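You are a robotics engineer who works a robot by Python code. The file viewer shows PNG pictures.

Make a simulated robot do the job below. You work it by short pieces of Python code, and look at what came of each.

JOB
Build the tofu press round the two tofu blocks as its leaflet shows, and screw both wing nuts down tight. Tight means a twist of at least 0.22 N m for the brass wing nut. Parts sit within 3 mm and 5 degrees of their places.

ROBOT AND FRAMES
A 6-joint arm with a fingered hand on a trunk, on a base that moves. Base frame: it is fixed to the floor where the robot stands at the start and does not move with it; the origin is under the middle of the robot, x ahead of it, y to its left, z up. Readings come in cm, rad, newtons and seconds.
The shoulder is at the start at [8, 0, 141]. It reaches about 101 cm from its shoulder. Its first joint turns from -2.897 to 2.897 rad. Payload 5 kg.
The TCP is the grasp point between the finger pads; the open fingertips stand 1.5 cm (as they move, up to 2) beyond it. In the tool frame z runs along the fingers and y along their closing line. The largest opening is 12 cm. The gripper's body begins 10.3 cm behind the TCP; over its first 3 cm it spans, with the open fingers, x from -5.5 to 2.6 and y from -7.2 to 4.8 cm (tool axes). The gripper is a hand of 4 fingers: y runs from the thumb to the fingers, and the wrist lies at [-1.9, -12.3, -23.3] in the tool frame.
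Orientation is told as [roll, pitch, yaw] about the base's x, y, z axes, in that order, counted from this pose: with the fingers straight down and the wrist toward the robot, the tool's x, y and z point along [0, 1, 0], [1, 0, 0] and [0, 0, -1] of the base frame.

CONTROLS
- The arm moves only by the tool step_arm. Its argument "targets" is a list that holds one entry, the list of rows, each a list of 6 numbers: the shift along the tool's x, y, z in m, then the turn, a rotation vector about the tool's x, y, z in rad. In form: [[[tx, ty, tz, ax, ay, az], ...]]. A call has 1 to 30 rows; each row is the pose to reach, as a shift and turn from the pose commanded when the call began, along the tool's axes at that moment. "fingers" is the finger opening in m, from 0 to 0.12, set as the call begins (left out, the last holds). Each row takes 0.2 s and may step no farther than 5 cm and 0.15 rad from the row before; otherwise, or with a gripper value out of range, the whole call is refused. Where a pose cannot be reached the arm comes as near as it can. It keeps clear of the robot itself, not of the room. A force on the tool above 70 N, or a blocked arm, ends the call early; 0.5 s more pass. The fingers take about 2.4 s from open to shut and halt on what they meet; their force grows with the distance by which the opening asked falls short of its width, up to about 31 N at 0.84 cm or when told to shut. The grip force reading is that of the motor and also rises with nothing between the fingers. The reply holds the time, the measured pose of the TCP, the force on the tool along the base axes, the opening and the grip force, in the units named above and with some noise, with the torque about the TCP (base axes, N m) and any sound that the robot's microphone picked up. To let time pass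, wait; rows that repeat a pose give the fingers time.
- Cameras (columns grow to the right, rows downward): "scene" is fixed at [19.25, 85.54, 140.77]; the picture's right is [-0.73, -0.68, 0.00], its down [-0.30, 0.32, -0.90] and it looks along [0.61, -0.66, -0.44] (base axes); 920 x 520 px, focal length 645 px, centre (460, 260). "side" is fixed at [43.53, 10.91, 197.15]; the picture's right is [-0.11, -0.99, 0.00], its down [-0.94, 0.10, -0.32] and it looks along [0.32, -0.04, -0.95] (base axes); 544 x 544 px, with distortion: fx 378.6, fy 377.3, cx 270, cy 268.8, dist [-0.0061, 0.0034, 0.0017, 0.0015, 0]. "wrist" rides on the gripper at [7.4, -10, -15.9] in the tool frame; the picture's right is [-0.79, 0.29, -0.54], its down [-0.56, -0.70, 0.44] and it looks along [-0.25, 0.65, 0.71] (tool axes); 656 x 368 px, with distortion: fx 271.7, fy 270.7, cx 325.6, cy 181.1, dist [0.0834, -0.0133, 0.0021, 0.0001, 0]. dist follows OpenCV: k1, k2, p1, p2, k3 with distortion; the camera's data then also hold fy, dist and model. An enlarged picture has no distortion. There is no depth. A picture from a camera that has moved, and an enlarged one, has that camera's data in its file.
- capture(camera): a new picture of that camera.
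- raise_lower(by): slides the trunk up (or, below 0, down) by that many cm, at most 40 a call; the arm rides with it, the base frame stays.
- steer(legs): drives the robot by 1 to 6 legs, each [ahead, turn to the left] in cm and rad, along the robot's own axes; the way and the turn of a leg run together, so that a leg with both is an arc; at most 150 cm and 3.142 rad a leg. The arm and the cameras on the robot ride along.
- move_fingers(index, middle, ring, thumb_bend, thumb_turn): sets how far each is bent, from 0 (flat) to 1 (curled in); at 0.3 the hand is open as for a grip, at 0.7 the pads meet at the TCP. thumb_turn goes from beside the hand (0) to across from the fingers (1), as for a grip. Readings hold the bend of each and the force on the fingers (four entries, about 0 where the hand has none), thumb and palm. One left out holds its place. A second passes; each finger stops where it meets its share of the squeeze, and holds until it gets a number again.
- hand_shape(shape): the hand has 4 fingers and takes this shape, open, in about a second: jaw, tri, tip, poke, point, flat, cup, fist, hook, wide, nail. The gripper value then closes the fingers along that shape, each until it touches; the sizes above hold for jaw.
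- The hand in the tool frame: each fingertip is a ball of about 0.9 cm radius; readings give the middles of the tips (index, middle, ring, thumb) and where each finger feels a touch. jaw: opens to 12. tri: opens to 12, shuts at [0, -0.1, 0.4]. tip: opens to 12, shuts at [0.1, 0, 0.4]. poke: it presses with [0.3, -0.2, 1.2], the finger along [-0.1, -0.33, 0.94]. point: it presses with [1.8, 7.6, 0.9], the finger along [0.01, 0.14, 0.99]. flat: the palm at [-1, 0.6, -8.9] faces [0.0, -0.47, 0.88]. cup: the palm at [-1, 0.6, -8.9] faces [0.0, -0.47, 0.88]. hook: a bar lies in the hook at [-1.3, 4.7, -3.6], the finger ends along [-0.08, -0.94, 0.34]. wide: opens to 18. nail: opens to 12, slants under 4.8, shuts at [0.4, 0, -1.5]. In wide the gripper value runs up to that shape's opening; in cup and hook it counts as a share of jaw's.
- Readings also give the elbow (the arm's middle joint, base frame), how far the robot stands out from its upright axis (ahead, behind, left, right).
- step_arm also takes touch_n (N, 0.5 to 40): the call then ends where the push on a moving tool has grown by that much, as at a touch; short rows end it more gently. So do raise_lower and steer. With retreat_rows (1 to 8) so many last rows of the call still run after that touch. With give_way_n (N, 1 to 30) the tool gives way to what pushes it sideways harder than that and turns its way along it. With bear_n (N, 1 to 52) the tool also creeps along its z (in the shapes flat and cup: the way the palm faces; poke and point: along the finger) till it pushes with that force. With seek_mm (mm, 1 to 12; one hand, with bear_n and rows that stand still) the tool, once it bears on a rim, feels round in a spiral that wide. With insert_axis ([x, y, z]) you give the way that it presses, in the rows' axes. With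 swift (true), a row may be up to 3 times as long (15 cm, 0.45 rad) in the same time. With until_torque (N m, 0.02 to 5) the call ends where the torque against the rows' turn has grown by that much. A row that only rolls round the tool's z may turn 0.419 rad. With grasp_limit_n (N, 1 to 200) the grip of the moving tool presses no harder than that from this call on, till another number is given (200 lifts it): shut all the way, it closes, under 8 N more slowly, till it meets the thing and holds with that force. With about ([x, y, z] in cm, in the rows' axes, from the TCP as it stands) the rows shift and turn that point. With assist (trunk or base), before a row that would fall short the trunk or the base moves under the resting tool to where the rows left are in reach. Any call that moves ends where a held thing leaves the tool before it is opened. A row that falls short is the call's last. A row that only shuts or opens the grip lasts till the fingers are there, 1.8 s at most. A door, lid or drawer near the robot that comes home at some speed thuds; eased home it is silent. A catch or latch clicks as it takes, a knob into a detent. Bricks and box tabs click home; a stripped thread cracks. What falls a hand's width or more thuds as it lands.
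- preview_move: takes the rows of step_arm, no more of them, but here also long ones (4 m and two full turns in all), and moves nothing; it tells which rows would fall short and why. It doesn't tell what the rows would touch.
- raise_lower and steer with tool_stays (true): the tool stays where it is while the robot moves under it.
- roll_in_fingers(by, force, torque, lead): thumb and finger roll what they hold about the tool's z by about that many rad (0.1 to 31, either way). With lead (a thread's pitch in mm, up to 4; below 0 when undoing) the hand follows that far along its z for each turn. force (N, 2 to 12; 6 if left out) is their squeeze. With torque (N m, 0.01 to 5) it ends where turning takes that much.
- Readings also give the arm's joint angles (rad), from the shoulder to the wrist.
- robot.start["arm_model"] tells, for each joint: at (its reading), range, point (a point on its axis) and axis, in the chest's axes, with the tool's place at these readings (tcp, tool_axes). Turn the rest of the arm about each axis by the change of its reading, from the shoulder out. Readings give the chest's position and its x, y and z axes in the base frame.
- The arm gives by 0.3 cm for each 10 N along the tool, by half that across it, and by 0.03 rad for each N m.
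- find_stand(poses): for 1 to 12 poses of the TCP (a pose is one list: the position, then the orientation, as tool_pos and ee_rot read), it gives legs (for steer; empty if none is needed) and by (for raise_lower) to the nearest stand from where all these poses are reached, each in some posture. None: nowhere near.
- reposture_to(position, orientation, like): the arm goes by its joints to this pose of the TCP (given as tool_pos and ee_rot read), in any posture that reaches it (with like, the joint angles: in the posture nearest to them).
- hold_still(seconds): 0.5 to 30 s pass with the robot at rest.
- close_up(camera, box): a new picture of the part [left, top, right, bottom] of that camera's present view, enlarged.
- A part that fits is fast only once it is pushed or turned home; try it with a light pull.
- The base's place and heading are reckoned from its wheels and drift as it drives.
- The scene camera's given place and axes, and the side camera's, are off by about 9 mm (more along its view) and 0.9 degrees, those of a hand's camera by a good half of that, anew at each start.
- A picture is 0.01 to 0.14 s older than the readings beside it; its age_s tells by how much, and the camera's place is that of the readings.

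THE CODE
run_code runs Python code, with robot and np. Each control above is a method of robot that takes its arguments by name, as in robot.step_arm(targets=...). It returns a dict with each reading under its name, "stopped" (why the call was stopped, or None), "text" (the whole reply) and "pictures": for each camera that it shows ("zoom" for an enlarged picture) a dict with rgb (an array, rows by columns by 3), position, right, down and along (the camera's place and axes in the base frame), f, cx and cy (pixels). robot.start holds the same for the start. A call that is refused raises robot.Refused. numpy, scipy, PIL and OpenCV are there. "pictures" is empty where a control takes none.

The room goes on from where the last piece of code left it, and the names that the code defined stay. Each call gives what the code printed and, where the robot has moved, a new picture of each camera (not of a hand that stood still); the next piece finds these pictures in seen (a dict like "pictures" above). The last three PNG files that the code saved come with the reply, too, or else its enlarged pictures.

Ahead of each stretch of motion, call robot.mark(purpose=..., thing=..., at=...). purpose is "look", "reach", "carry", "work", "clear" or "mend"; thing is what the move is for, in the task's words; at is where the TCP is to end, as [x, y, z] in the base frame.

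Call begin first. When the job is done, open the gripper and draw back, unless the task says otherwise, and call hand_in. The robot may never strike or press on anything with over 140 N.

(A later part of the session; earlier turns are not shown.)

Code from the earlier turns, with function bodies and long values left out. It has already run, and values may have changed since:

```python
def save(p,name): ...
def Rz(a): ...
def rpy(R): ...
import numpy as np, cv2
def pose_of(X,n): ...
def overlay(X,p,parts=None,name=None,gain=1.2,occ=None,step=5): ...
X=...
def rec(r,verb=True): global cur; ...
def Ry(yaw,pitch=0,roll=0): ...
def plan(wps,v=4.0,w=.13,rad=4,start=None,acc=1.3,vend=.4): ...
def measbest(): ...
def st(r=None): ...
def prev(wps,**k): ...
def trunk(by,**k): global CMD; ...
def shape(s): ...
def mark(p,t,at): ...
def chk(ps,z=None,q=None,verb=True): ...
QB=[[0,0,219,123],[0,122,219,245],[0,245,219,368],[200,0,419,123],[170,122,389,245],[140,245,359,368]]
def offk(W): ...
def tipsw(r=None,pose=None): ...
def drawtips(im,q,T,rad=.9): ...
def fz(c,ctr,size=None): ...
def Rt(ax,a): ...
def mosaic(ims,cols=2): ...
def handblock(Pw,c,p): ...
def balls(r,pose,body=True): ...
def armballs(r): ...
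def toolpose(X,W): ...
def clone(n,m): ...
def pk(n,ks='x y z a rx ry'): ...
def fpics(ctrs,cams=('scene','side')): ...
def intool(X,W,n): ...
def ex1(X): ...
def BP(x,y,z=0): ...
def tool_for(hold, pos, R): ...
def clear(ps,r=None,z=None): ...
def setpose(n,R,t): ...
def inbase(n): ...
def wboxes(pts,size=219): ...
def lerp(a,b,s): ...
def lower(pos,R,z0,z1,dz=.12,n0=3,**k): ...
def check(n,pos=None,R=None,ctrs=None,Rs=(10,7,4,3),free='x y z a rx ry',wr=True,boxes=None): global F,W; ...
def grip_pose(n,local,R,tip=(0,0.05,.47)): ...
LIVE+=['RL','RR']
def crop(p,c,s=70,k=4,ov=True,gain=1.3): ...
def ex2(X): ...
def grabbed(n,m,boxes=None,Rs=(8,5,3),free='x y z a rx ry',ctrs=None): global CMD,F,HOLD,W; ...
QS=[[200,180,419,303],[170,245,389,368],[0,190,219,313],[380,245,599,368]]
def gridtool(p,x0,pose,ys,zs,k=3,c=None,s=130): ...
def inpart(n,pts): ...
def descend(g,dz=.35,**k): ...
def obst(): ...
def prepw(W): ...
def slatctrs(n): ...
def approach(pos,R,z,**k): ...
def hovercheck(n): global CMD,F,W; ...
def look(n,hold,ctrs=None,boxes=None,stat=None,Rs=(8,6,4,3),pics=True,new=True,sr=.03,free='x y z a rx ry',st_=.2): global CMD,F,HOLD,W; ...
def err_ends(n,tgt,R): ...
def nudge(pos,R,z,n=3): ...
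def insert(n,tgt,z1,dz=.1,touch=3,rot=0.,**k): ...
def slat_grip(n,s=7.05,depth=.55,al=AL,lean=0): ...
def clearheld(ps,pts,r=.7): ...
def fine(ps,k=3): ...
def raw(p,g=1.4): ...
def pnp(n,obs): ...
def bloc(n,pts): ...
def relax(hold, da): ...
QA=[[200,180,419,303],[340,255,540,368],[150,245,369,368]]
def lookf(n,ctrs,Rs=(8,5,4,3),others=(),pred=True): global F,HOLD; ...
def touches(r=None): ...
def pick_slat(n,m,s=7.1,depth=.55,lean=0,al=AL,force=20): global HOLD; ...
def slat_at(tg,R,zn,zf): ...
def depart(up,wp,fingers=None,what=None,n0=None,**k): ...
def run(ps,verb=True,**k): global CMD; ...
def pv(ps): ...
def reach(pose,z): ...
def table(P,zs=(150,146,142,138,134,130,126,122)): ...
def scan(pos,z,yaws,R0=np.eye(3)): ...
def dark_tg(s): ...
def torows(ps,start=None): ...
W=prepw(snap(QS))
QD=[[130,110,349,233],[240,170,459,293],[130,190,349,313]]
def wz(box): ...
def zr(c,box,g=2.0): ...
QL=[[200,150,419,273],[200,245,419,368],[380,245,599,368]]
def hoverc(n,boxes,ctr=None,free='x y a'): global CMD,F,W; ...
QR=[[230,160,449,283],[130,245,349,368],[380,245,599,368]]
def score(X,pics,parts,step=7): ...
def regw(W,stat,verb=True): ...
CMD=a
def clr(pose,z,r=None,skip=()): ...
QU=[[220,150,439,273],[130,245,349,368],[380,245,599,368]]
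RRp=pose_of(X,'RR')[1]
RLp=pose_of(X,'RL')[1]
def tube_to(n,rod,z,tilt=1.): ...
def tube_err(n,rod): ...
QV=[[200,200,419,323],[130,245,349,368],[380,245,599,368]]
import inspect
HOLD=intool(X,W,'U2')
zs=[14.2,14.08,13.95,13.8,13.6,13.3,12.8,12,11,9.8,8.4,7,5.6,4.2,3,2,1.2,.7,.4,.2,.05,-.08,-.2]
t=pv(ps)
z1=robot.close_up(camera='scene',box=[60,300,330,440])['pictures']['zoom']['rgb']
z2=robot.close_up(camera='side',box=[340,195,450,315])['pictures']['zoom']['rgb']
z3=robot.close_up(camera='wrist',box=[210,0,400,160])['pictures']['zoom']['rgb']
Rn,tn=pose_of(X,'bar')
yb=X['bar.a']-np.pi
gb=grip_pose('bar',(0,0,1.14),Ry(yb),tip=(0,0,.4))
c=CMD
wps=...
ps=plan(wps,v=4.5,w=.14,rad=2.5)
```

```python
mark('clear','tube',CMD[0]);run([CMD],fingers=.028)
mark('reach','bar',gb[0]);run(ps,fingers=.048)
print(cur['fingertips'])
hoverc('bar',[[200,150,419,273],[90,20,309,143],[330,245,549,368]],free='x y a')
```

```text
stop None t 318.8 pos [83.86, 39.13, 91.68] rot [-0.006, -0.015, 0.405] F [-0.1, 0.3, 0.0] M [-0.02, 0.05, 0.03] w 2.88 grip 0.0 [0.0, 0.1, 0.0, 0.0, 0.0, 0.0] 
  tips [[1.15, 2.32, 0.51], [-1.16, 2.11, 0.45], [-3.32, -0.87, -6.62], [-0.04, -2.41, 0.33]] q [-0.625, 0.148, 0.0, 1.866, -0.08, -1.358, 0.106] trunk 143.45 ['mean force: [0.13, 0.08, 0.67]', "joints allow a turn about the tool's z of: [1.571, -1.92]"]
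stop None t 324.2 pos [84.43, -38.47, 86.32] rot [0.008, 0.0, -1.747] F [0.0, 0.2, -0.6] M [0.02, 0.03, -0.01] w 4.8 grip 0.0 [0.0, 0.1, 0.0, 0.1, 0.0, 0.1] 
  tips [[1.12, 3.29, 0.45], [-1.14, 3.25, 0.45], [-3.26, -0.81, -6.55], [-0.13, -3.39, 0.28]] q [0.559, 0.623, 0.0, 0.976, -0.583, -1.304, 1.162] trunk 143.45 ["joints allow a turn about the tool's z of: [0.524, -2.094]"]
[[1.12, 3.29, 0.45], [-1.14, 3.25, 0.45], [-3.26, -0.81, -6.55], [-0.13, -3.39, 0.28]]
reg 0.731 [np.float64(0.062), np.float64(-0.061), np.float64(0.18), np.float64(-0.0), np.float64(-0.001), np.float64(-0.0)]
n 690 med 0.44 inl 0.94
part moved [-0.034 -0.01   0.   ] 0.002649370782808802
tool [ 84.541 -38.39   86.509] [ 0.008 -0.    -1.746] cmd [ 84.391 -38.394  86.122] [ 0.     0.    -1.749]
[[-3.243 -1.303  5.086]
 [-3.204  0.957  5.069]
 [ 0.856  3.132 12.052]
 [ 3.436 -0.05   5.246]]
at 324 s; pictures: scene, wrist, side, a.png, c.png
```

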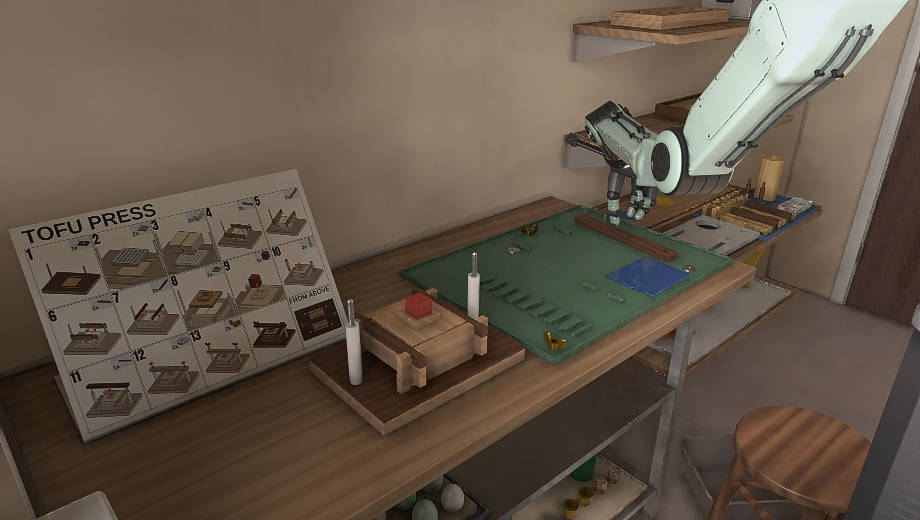

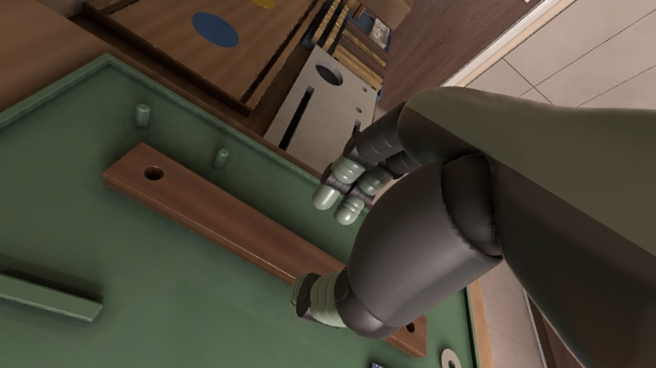

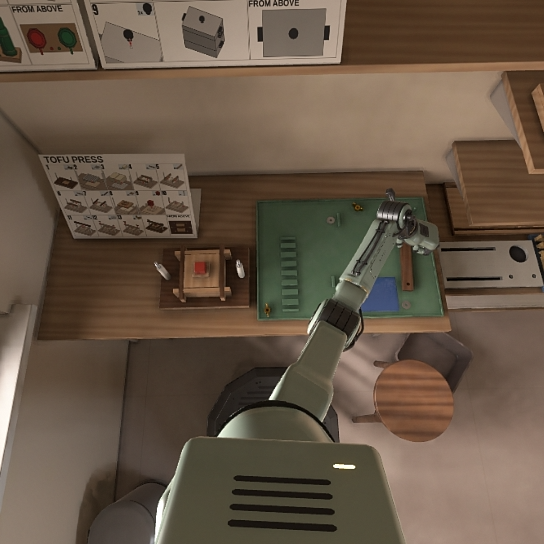

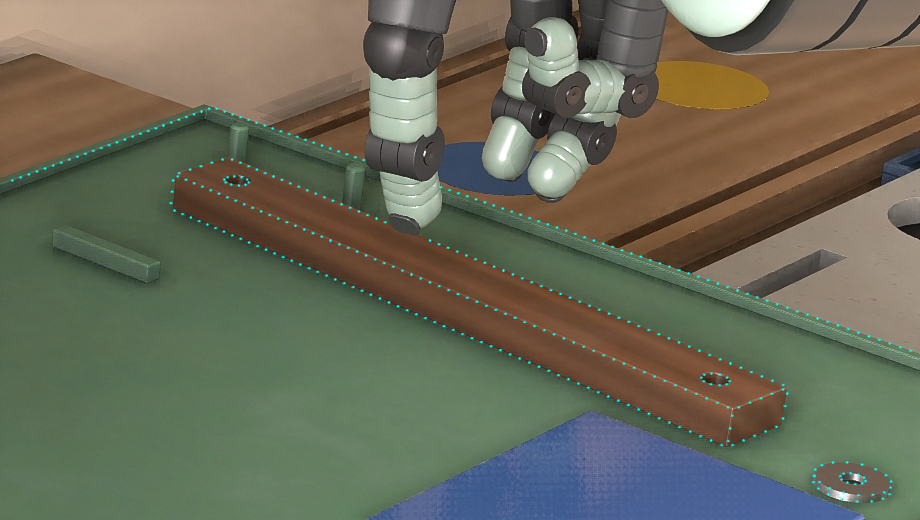

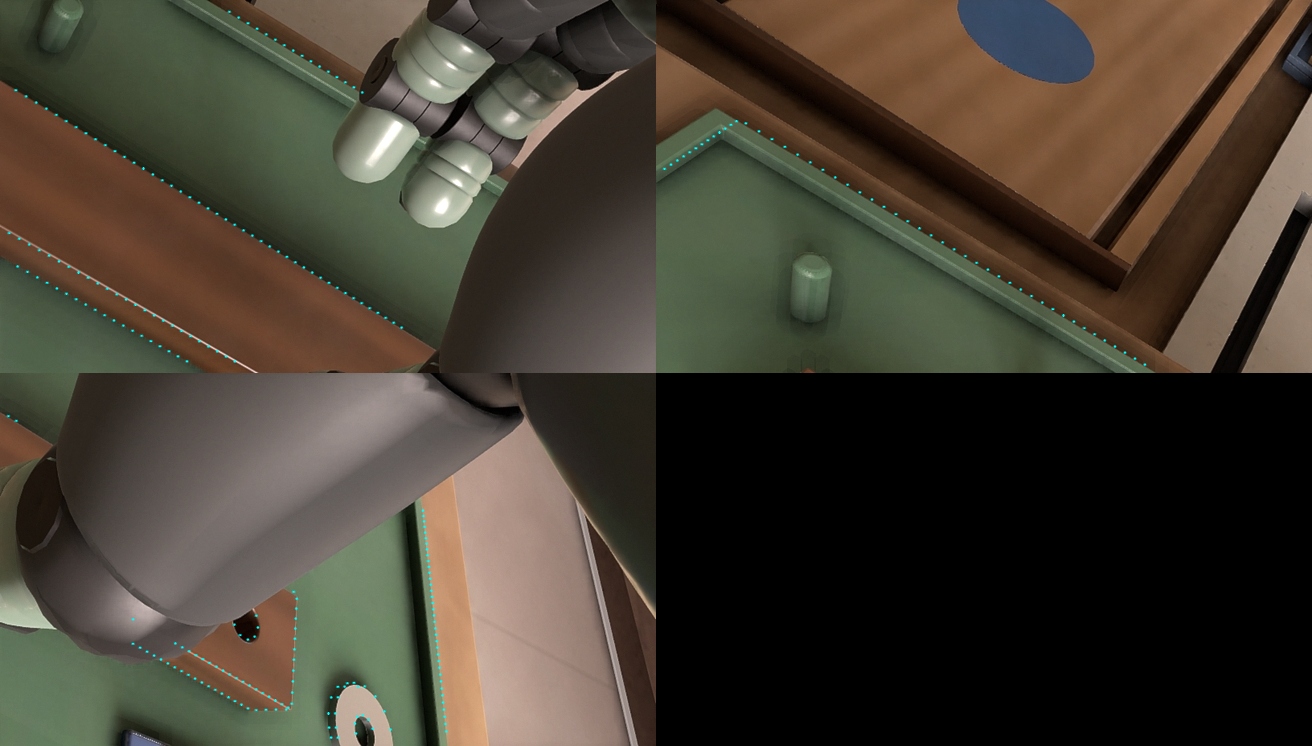

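```python
QBAR=[[90,120,249,209],[170,180,389,303],[350,280,507,368]]
hoverc('bar',QBAR,free='x y a');print(measbest()[0],rpy(measbest()[1]))
```

```text
reg 0.747 [np.float64(-0.027), np.float64(-0.06), np.float64(0.164), np.float64(-0.002), np.float64(-0.003), np.float64(0.003)]
n 982 med 0.36 inl 0.95
part moved [ 0.001 -0.002  0.   ] -1.760885761448172e-05
tool [ 84.451 -38.388  86.493] [ 0.01  -0.001 -1.743] cmd [ 84.541 -38.39   86.509] [ 0.008 -0.    -1.746]
[[-3.252 -1.226  5.075]
 [-3.221  1.034  5.052]
 [ 0.836  3.239 12.028]
 [ 3.423  0.051  5.227]]
[ 84.478 -38.329  86.329] [ 0.007  0.    -1.746]
at 324 s; pictures: a.png, c.png
```

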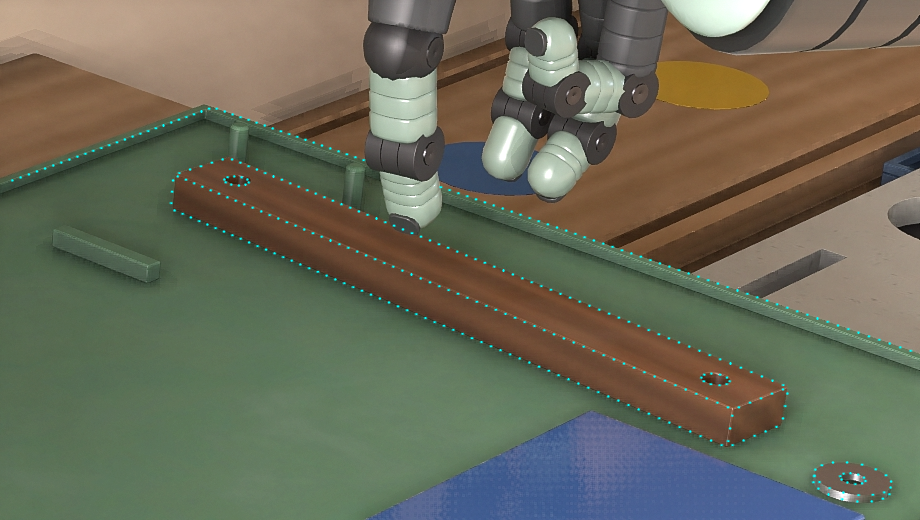

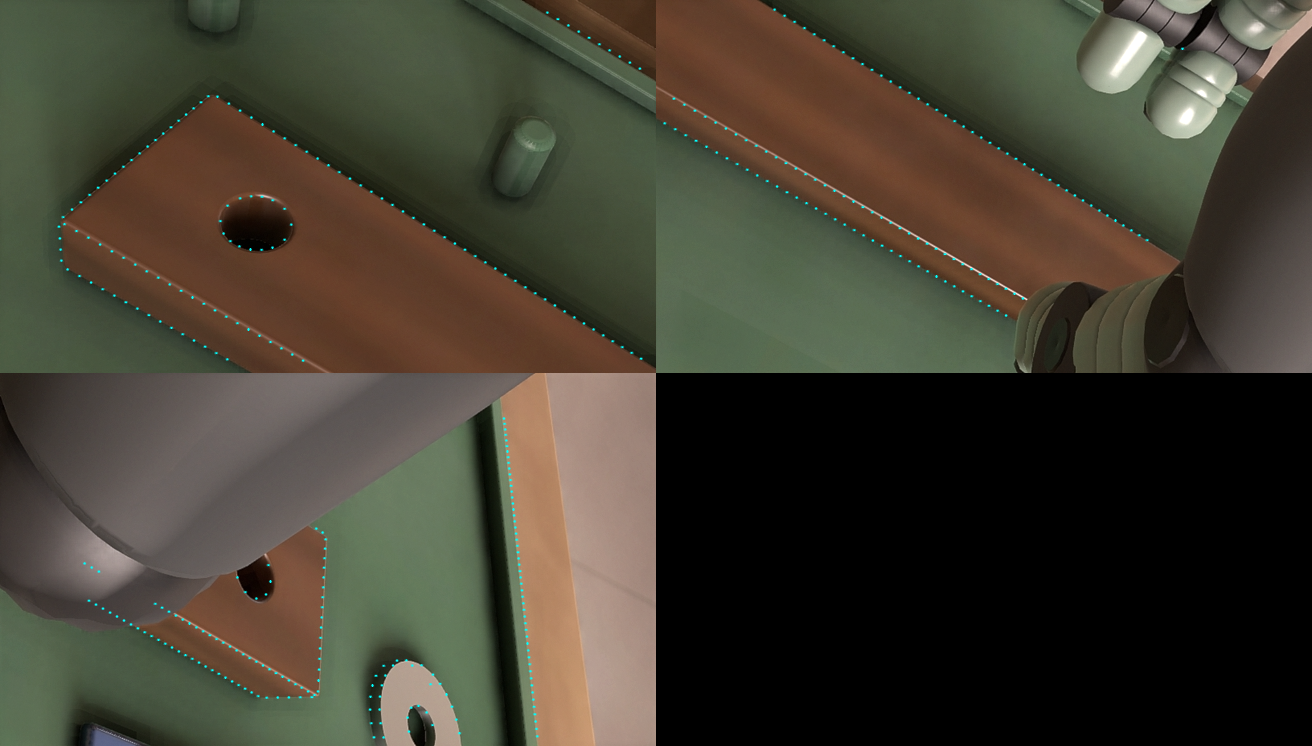

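```python
gb=grip_pose('bar',(0,0,1.15),Ry(X['bar.a']-np.pi),tip=(0,0,.4))
c=CMD;dz=c[0][2]-gb[0][2]
ps=[(gb[0]+[0,0,z],gb[1]) for z in (dz-.7,dz-1.7,1.4,.8,.4,.15,0)]
r=run(ps,touch_n=3)
if not r['stopped']:
    r=run([CMD]*4,fingers=0,grasp_limit_n=20)
```

```text
stop None t 326.4 pos [84.33, -38.45, 82.4] rot [-0.004, -0.004, -1.757] F [1.0, -0.3, 0.0] M [0.01, -0.03, 0.01] w 4.8 grip 0.1 [0.0, 0.1, 0.1, 0.1, 0.0, 0.1] 
  tips [[1.12, 3.29, 0.45], [-1.14, 3.25, 0.45], [-3.26, -0.81, -6.55], [-0.13, -3.39, 0.28]] q [0.555, 0.654, 0.0, 0.801, -0.618, -1.201, 1.253] trunk 143.45 ["joints allow a turn about the tool's z of: [0.349, -1.92]"]
stop None t 328.6 pos [84.33, -38.44, 82.37] rot [-0.004, -0.004, -1.757] F [-0.6, 0.6, -0.2] M [0.0, -0.01, 0.02] w 2.86 grip 19.9 [9.0, 8.1, 0.0, 0.1, 17.3, 0.1] 
  tips [[1.15, 2.13, 0.41], [-1.33, 2.11, 0.37], [-3.3, -0.65, -7.6], [0.01, -2.45, 0.31]] q [0.555, 0.653, 0.0, 0.803, -0.618, -1.199, 1.253] trunk 143.45 ['mean force: [-0.1, 0.0, -0.07]', 'touch: [[1.1, 1.48, 0.4], [-1.24, 1.48, 0.46], -, [0.01, -1.74, 0.33]]', "joints allow a turn about the tool's z of: [0.349, -1.92]"]
at 329 s; pictures: scene, wrist, side
```

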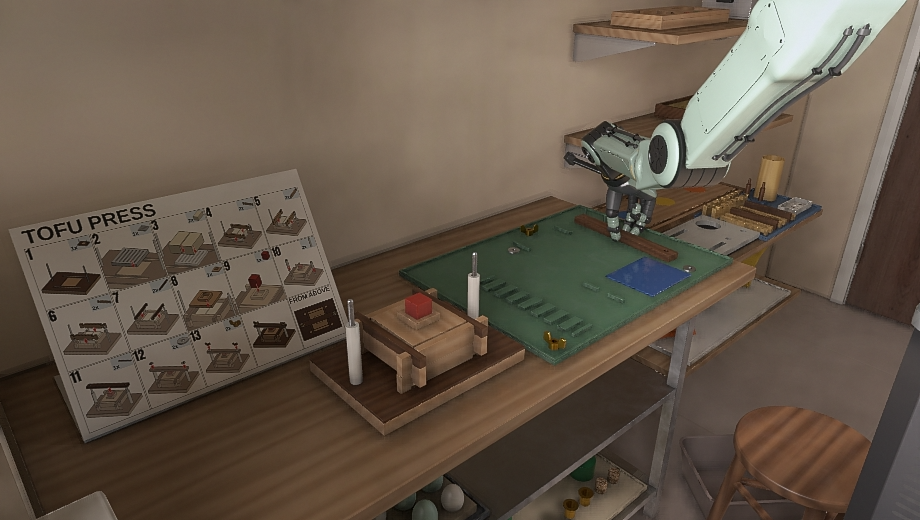

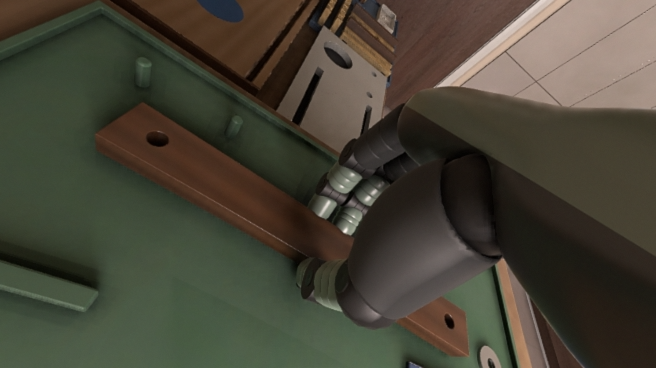

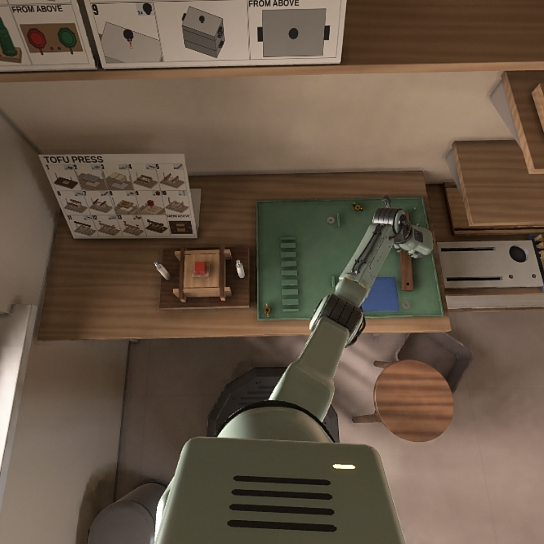

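```python
QBAR=[[85,95,245,185],[170,150,389,273],[370,280,527,368]]
grabbed('bar','BAR',boxes=QBAR,free='x y a')
print(LIVE)
save(mosaic([overlay(X,p,step=10) for p in W[1:]]),'c.png')
Rbar=Rz(X['base.a']+np.pi)
ctr=(RLp+RRp)/2
hov=tool_for(HOLD,ctr+[0,0,X['rodH']+1.6],Rbar);print(hov[0],rpy(hov[1]))
c=CMD
wps=[(c[0]+[0,0,7],c[1]),(np.array([83,-16,99.]),Ry(-1.0)),(np.array([82.8,5,102.]),Ry(-.2)),(hov[0]+[0,0,1.8],hov[1]),hov]
ps=plan(wps,v=3.2,w=.09,rad=3,acc=.8,vend=.3)
print(len(ps));chk(ps);clear(ps);clearheld(fine(ps),[(x,y,z) for x in(-1.5,0,1.5) for y in np.linspace(-13.7,13.7,28) for z in (0,)],r=0);pv(ps)
```

```text
reg 0.681 [np.float64(0.017), np.float64(-0.137), np.float64(0.025), np.float64(-0.0), np.float64(0.0), np.float64(0.001)]
n 938 med 0.32 inl 0.94
moved [0.039 0.001 0.   ] -0.002 0.0 0.0 tool [ 84.437 -38.425  82.424] [-0.004 -0.004 -1.756] cmd [ 84.357 -38.406  82.532] [ 0.     0.    -1.747]
hold [-0.039 -0.019  1.442]
['base', 'G', 'RB', 'L', 'A1', 'A2', 'B1', 'B2', 'C1', 'C2', 'T1', 'T2', 'D1', 'D2', 'BAR', 'tray', 'U2', 'U1', 'w1', 'w2', 'n1', 'n2', 'RL', 'RR']
[82.87  27.623 99.82 ] [-0.004 -0.004 -0.101]
31
rows 31 maxerr 0.0 qmin [-0.53  0.09  0.84 -0.61 -1.75  0.05] qmax [ 0.55  0.65  2.29 -0.04 -1.23  1.23] maxdq 0.17 elbow low [ 44.  12. 103.] elbow end [ 45.  15. 104.]
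clear {'RR': (3.9, 30)}
held clear {'RR': 1.5, 'RL': 1.5}
every row is in reach
fingertips at the last pose, as now bent (base frame): [[84.9, 28.4, 99.7], [84.7, 26.2, 99.7], [81.8, 24.3, 107.7], [80.3, 27.8, 99.8]]
at 329 s; pictures: scene, wrist, side, c.png
```

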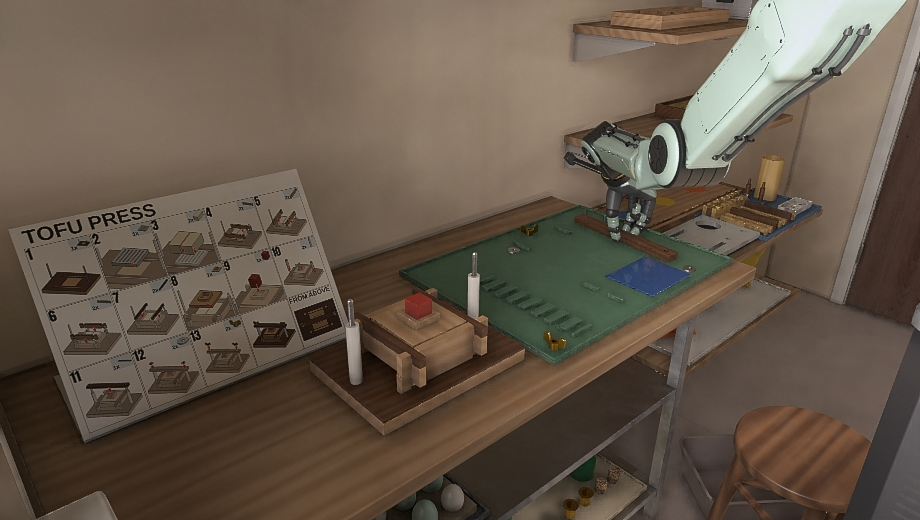

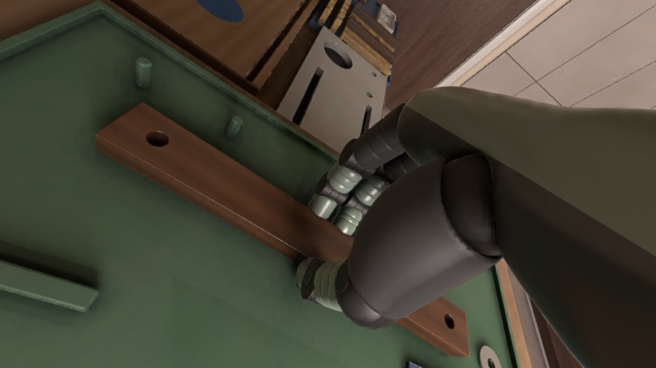

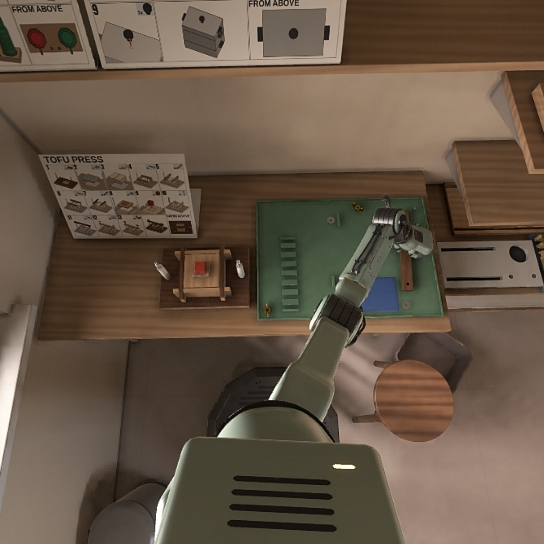

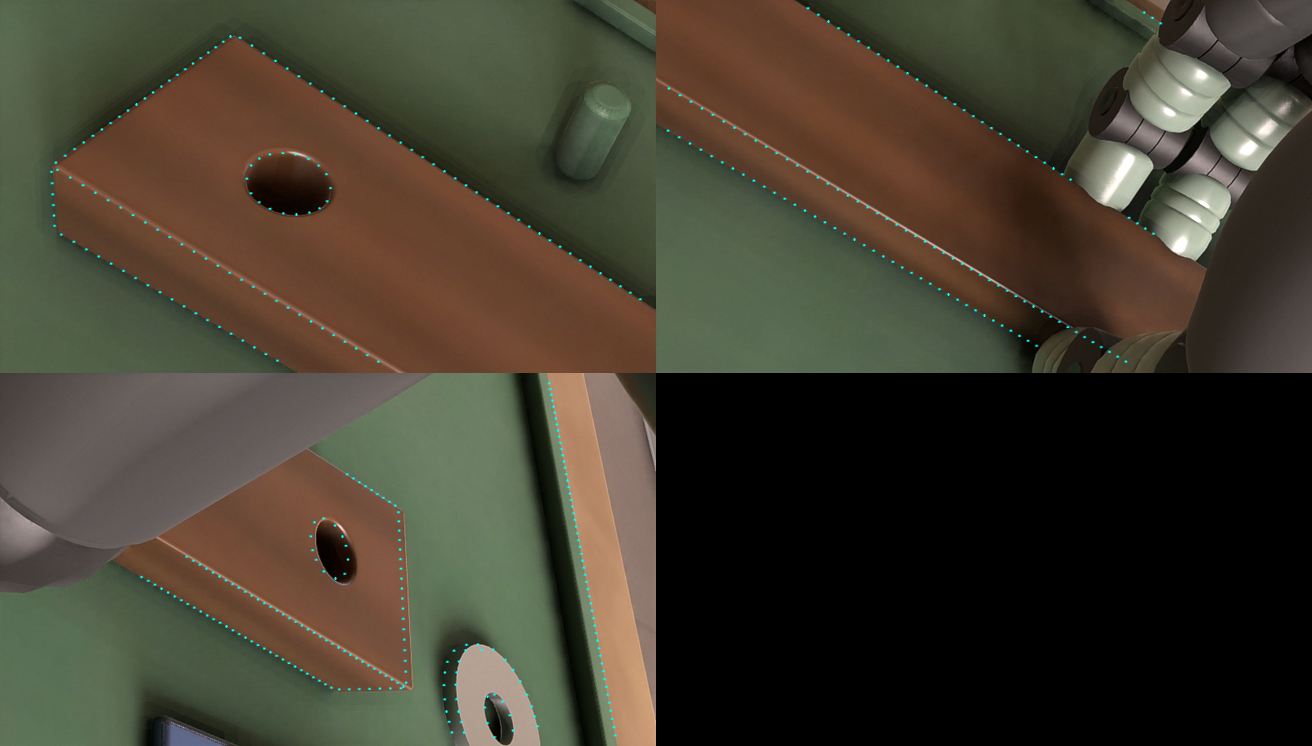

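```python
ps=plan(wps,v=3.4,w=.095,rad=3,acc=.8,vend=.3);print(len(ps));assert len(ps)<=30
mark('carry','bar',tool_for(HOLD,ctr+[0,0,9.7],Rbar)[0]);r=run(ps)
look('BAR',HOLD,boxes=QBAR,ctrs=[RLp+[0,0,14.5],RRp+[0,0,14.5]],Rs=(12,8,5,3),sr=.04,st_=.3,pics=2)
def bar_err():
    Rn,tn=pose_of(X,'BAR')
    for s,rod in((-1,RLp),(1,RRp)):print('hole',(Rz(X['base.a']).T@(tn+Rn@[0,s*X['rod'],0]-rod)).round(3))
    print('up',Rn[:2,2].round(4))
bar_err()
```

```text
30
stop None t 334.9 pos [82.64, 27.59, 100.15] rot [-0.003, 0.0, -0.096] F [-0.3, 0.2, -1.1] M [0.0, -0.02, 0.01] w 2.84 grip 20.2 [9.0, 7.8, 0.1, 0.1, 16.8, 0.0] 
  tips [[1.15, 2.13, 0.41], [-1.07, 2.19, 0.35], [-3.3, -0.48, -7.85], [0.01, -2.45, 0.31]] q [-0.529, 0.134, 0.0, 2.166, -0.311, -1.716, 0.386] trunk 143.45 ['touch: [[1.16, 1.53, 0.4], [-1.1, 1.6, 0.38], -, [0.08, -1.62, 0.29]]', "joints allow a turn about the tool's z of: [0.698, -1.571]"]
n 2612 med 0.3 inl 0.93
o83.0=-0.073  o83.1=0.013  o83.2=0.171  o83.3=-0.001  o83.4=-0.001  o83.5=-0.001
tool [ 82.624  27.604 100.154] [-0.001 -0.002 -0.099] cmd [82.87  27.623 99.82 ] [-0.004 -0.004 -0.101]
hold shift [ 0.008 -0.043 -0.036] [-0.002 -0.033  0.008]
first [-0.321 -0.018 15.845] [-0.005 -0.042 -3.13 ]
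in base [-0.299 -0.019 15.845] [-0.005 -0.036 -3.131] sd [0.012 0.008 0.009 0.001 0.001 0.003]
fixed only: d [ 0.005 -0.004  0.012] -0.0001 sd [0.017 0.019 0.012 0.001 0.001 0.003]
hole [-0.415 -0.033 15.9  ]
hole [-0.165 -0.029 15.79 ]
up [ 0.035 -0.008]
at 335 s; pictures: scene, wrist, side, a.png, c.png, b.png
```

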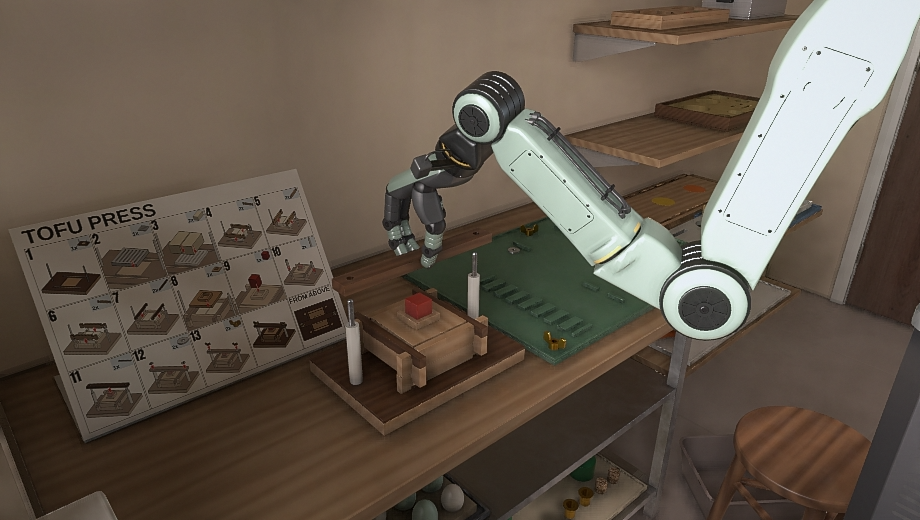

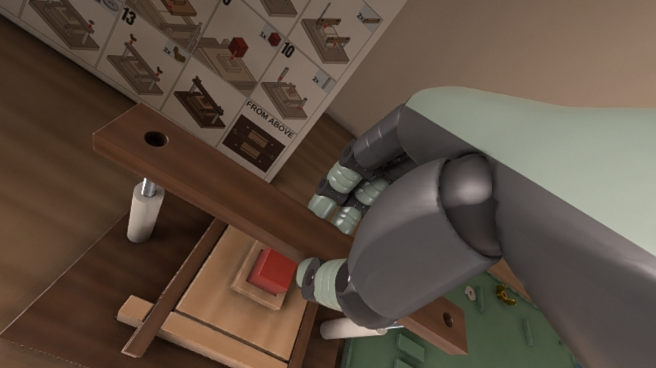

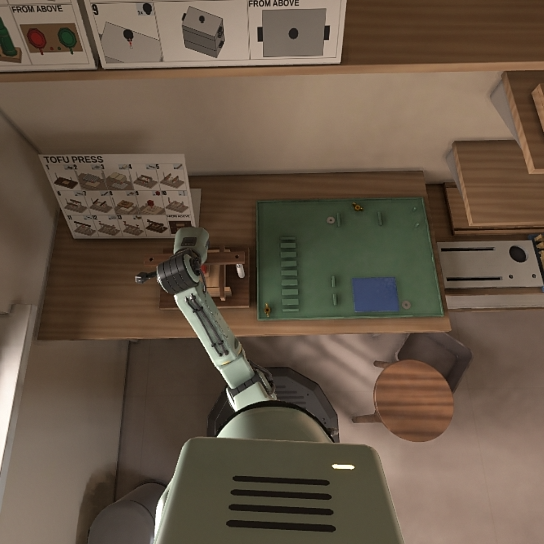

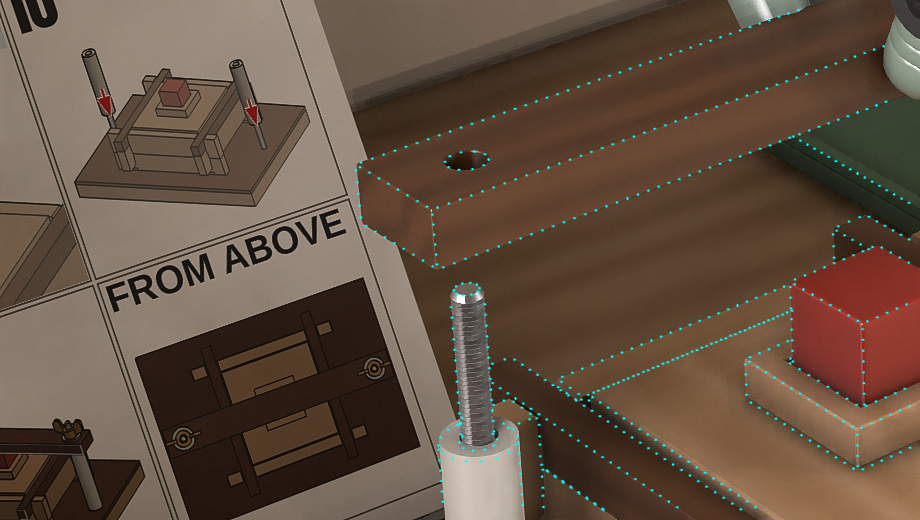

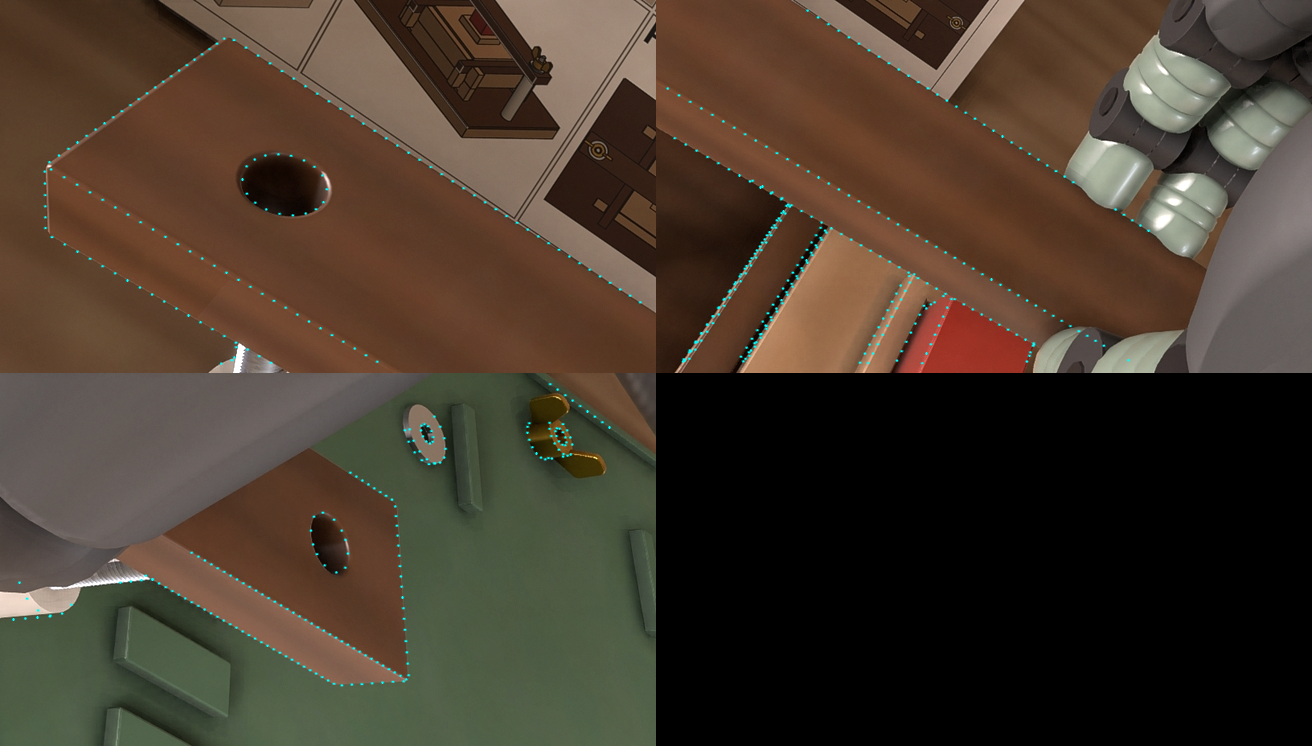

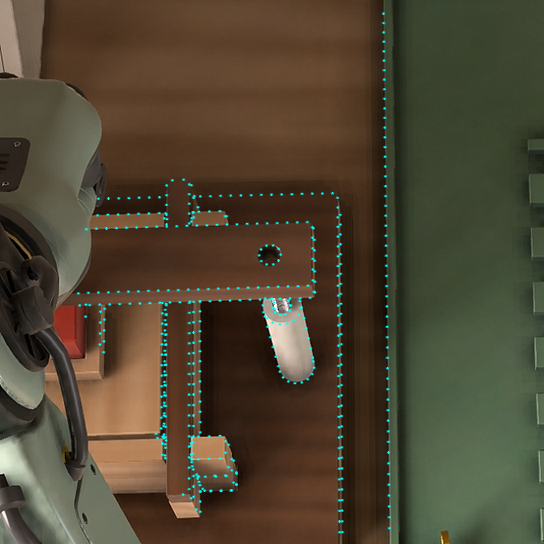

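```python
a=tool_for(HOLD,ctr+[0,0,X['rodH']+.35],Rbar)
ps=plan([(a[0]+[0,0,.4],a[1]),a],v=.5,w=.02,rad=.15,acc=.3,vend=.15);print(len(ps))
run(ps)
look('BAR',HOLD,boxes=QBAR,ctrs=[RLp+[0,0,14],RRp+[0,0,14]],Rs=(8,5,3),sr=.03,st_=.3,pics=2);bar_err()
```

```text
5
stop None t 336.2 pos [83.06, 27.63, 98.43] rot [-0.006, -0.037, -0.105] F [-0.1, -0.1, -0.8] M [0.02, 0.02, 0.01] w 2.84 grip 20.3 [8.9, 7.8, 0.0, 0.0, 16.7, 0.0] 
  tips [[1.15, 2.13, 0.41], [-1.07, 2.19, 0.35], [-3.3, -0.48, -7.85], [0.01, -2.45, 0.31]] q [-0.543, 0.096, 0.0, 2.143, -0.339, -1.63, 0.417] trunk 143.45 ['touch: [[1.14, 1.5, 0.33], [-0.97, 1.48, 0.29], -, [0.11, -1.74, 0.28]]', "joints allow a turn about the tool's z of: [0.873, -1.745]"]
n 2822 med 0.32 inl 0.94
o84.0=-0.051  o84.1=-0.032  o84.2=-0.024  o84.3=0.001  o84.4=-0.000  o84.5=-0.001
tool [82.92  27.599 98.475] [-0.005 -0.037 -0.107] cmd [82.866 27.618 98.535] [-0.006 -0.038 -0.109]
hold shift [0.    0.002 0.005] [-0.    -0.001  0.   ]
first [ 0.021 -0.005 14.152] [-0.001 -0.01  -3.138]
in base [ 0.048 -0.    14.16 ] [-0.001 -0.001 -3.139] sd [0.01  0.007 0.008 0.001 0.001 0.003]
fixed only: d [ 0.007 -0.007  0.005] 0.0001 sd [0.017 0.018 0.012 0.001 0.001 0.003]
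hole [ 0.024 -0.014 14.172]
hole [ 0.089 -0.011 14.148]
up [ 0.001 -0.001]
at 336 s; pictures: scene, wrist, side, a.png, c.png, b.png
```

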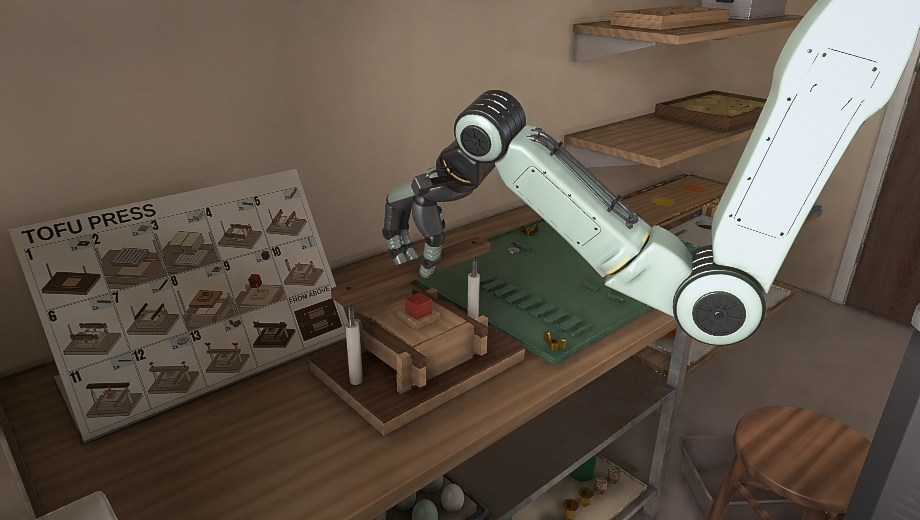

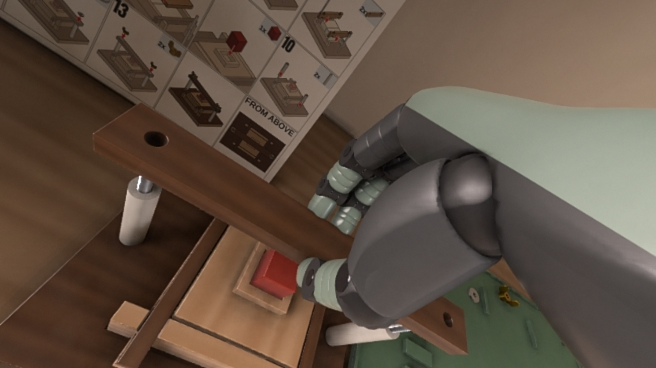

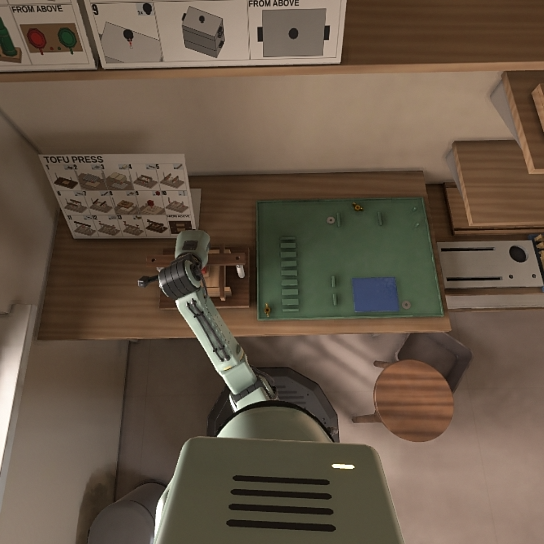

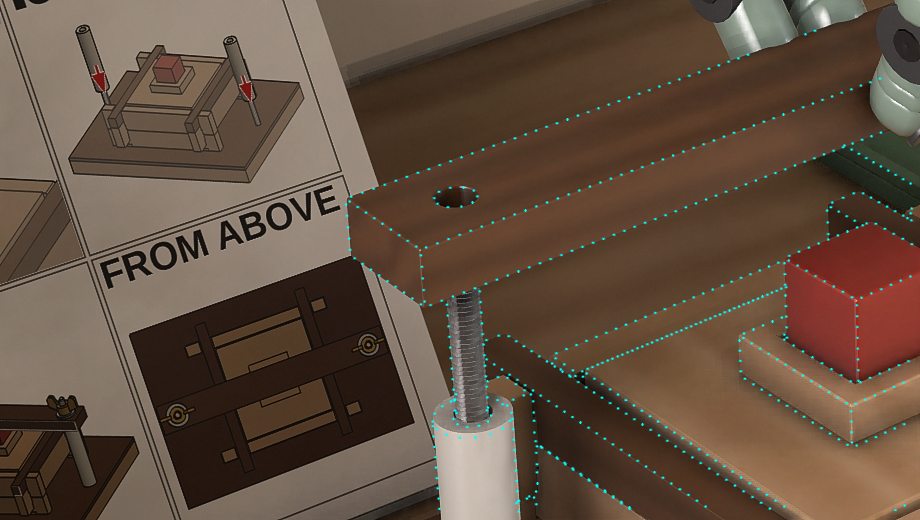

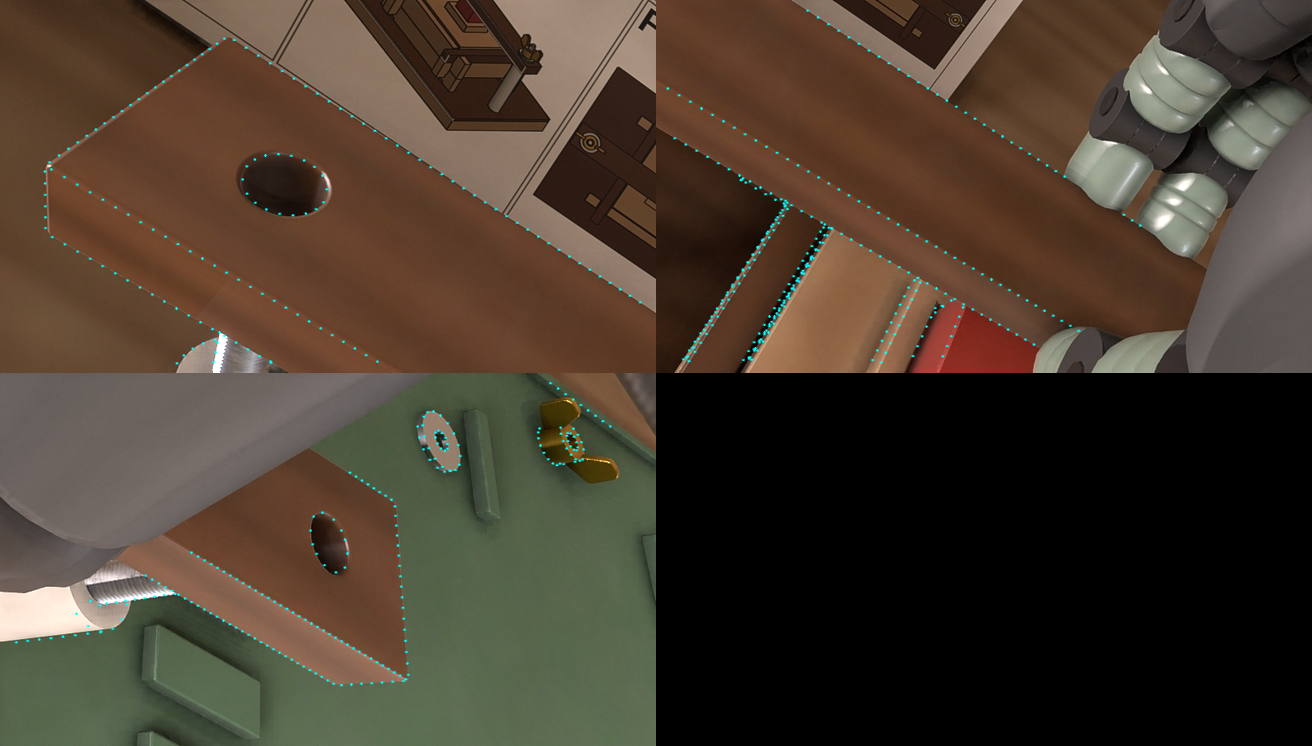

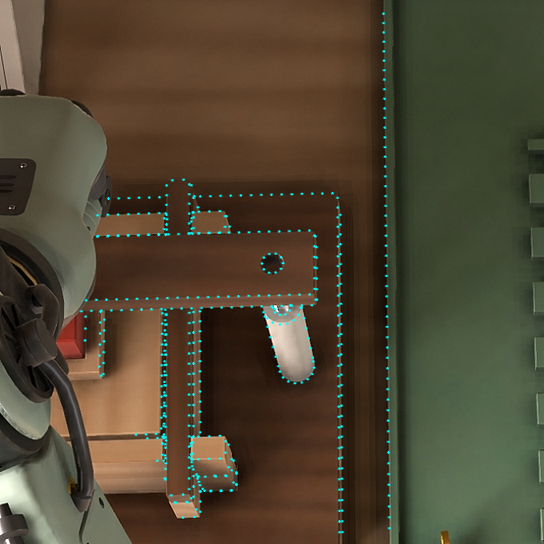

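```python
zs=[14.05,13.92,13.78,13.6,13.3,12.9,12.3,11.6,10.9,10.4,10.1,9.9,9.78,9.66,9.55,9.45]
ps=[tool_for(HOLD,ctr+[0,0,z],Rbar) for z in zs]
r=run(ps,touch_n=4)
look('BAR',HOLD,boxes=QBAR,ctrs=[RLp+[0,0,11],RRp+[0,0,11]],Rs=(8,5,3),sr=.03,st_=.3,pics=2);bar_err()
```

```text
stop stopped in row 16: the force on the tool changed by as much as was asked; the commanded pose now lies on the row's line, as far along as the tool got t 340.1 pos [82.97, 27.5, 94.2] rot [-0.006, -0.035, -0.11] F [0.9, 0.2, 0.1] M [0.01, 0.03, 0.05] w 2.64 grip 20.1 [9.4, 8.3, 0.1, 0.0, 17.2, 0.0] 
  tips [[1.15, 2.13, 0.41], [-1.12, 2.13, 0.4], [-3.3, -0.48, -7.85], [0.01, -2.45, 0.31]] q [-0.545, 0.044, 0.0, 2.065, -0.344, -1.511, 0.469] trunk 143.45 ['touch: [[1.06, 1.5, 0.4], [-1.16, 1.47, 0.39], -, [-0.02, -1.65, 0.21]]', "joints allow a turn about the tool's z of: [0.873, -1.92]", "stopped in row 16: the force on the tool changed by as much as was asked; the commanded pose now lies on the row's line, as far along as the tool got"]
n 2989 med 0.36 inl 0.93
o85.0=0.001  o85.1=0.140  o85.2=0.010  o85.3=-0.001  o85.4=-0.000  o85.5=-0.001
tool [82.839 27.626 94.187] [-0.005 -0.036 -0.114] cmd [82.838 27.486 94.178] [-0.004 -0.036 -0.113]
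hold shift [-0.001  0.01   0.022] [-0.     0.005 -0.001]
first [-0.024  0.019  9.851] [-0.001  0.003  3.137]
in base [-0.026  0.018  9.851] [-0.001  0.003  3.137] sd [0.008 0.007 0.007 0.001 0.001 0.003]
fixed only: d [ 0.007 -0.012  0.002] -0.0002 sd [0.017 0.019 0.014 0.001 0.001 0.003]
hole [0.043 0.004 9.863]
hole [-0.078  0.007  9.838]
up [-0.003 -0.001]
at 340 s; pictures: scene, wrist, side, a.png, c.png, b.png
```

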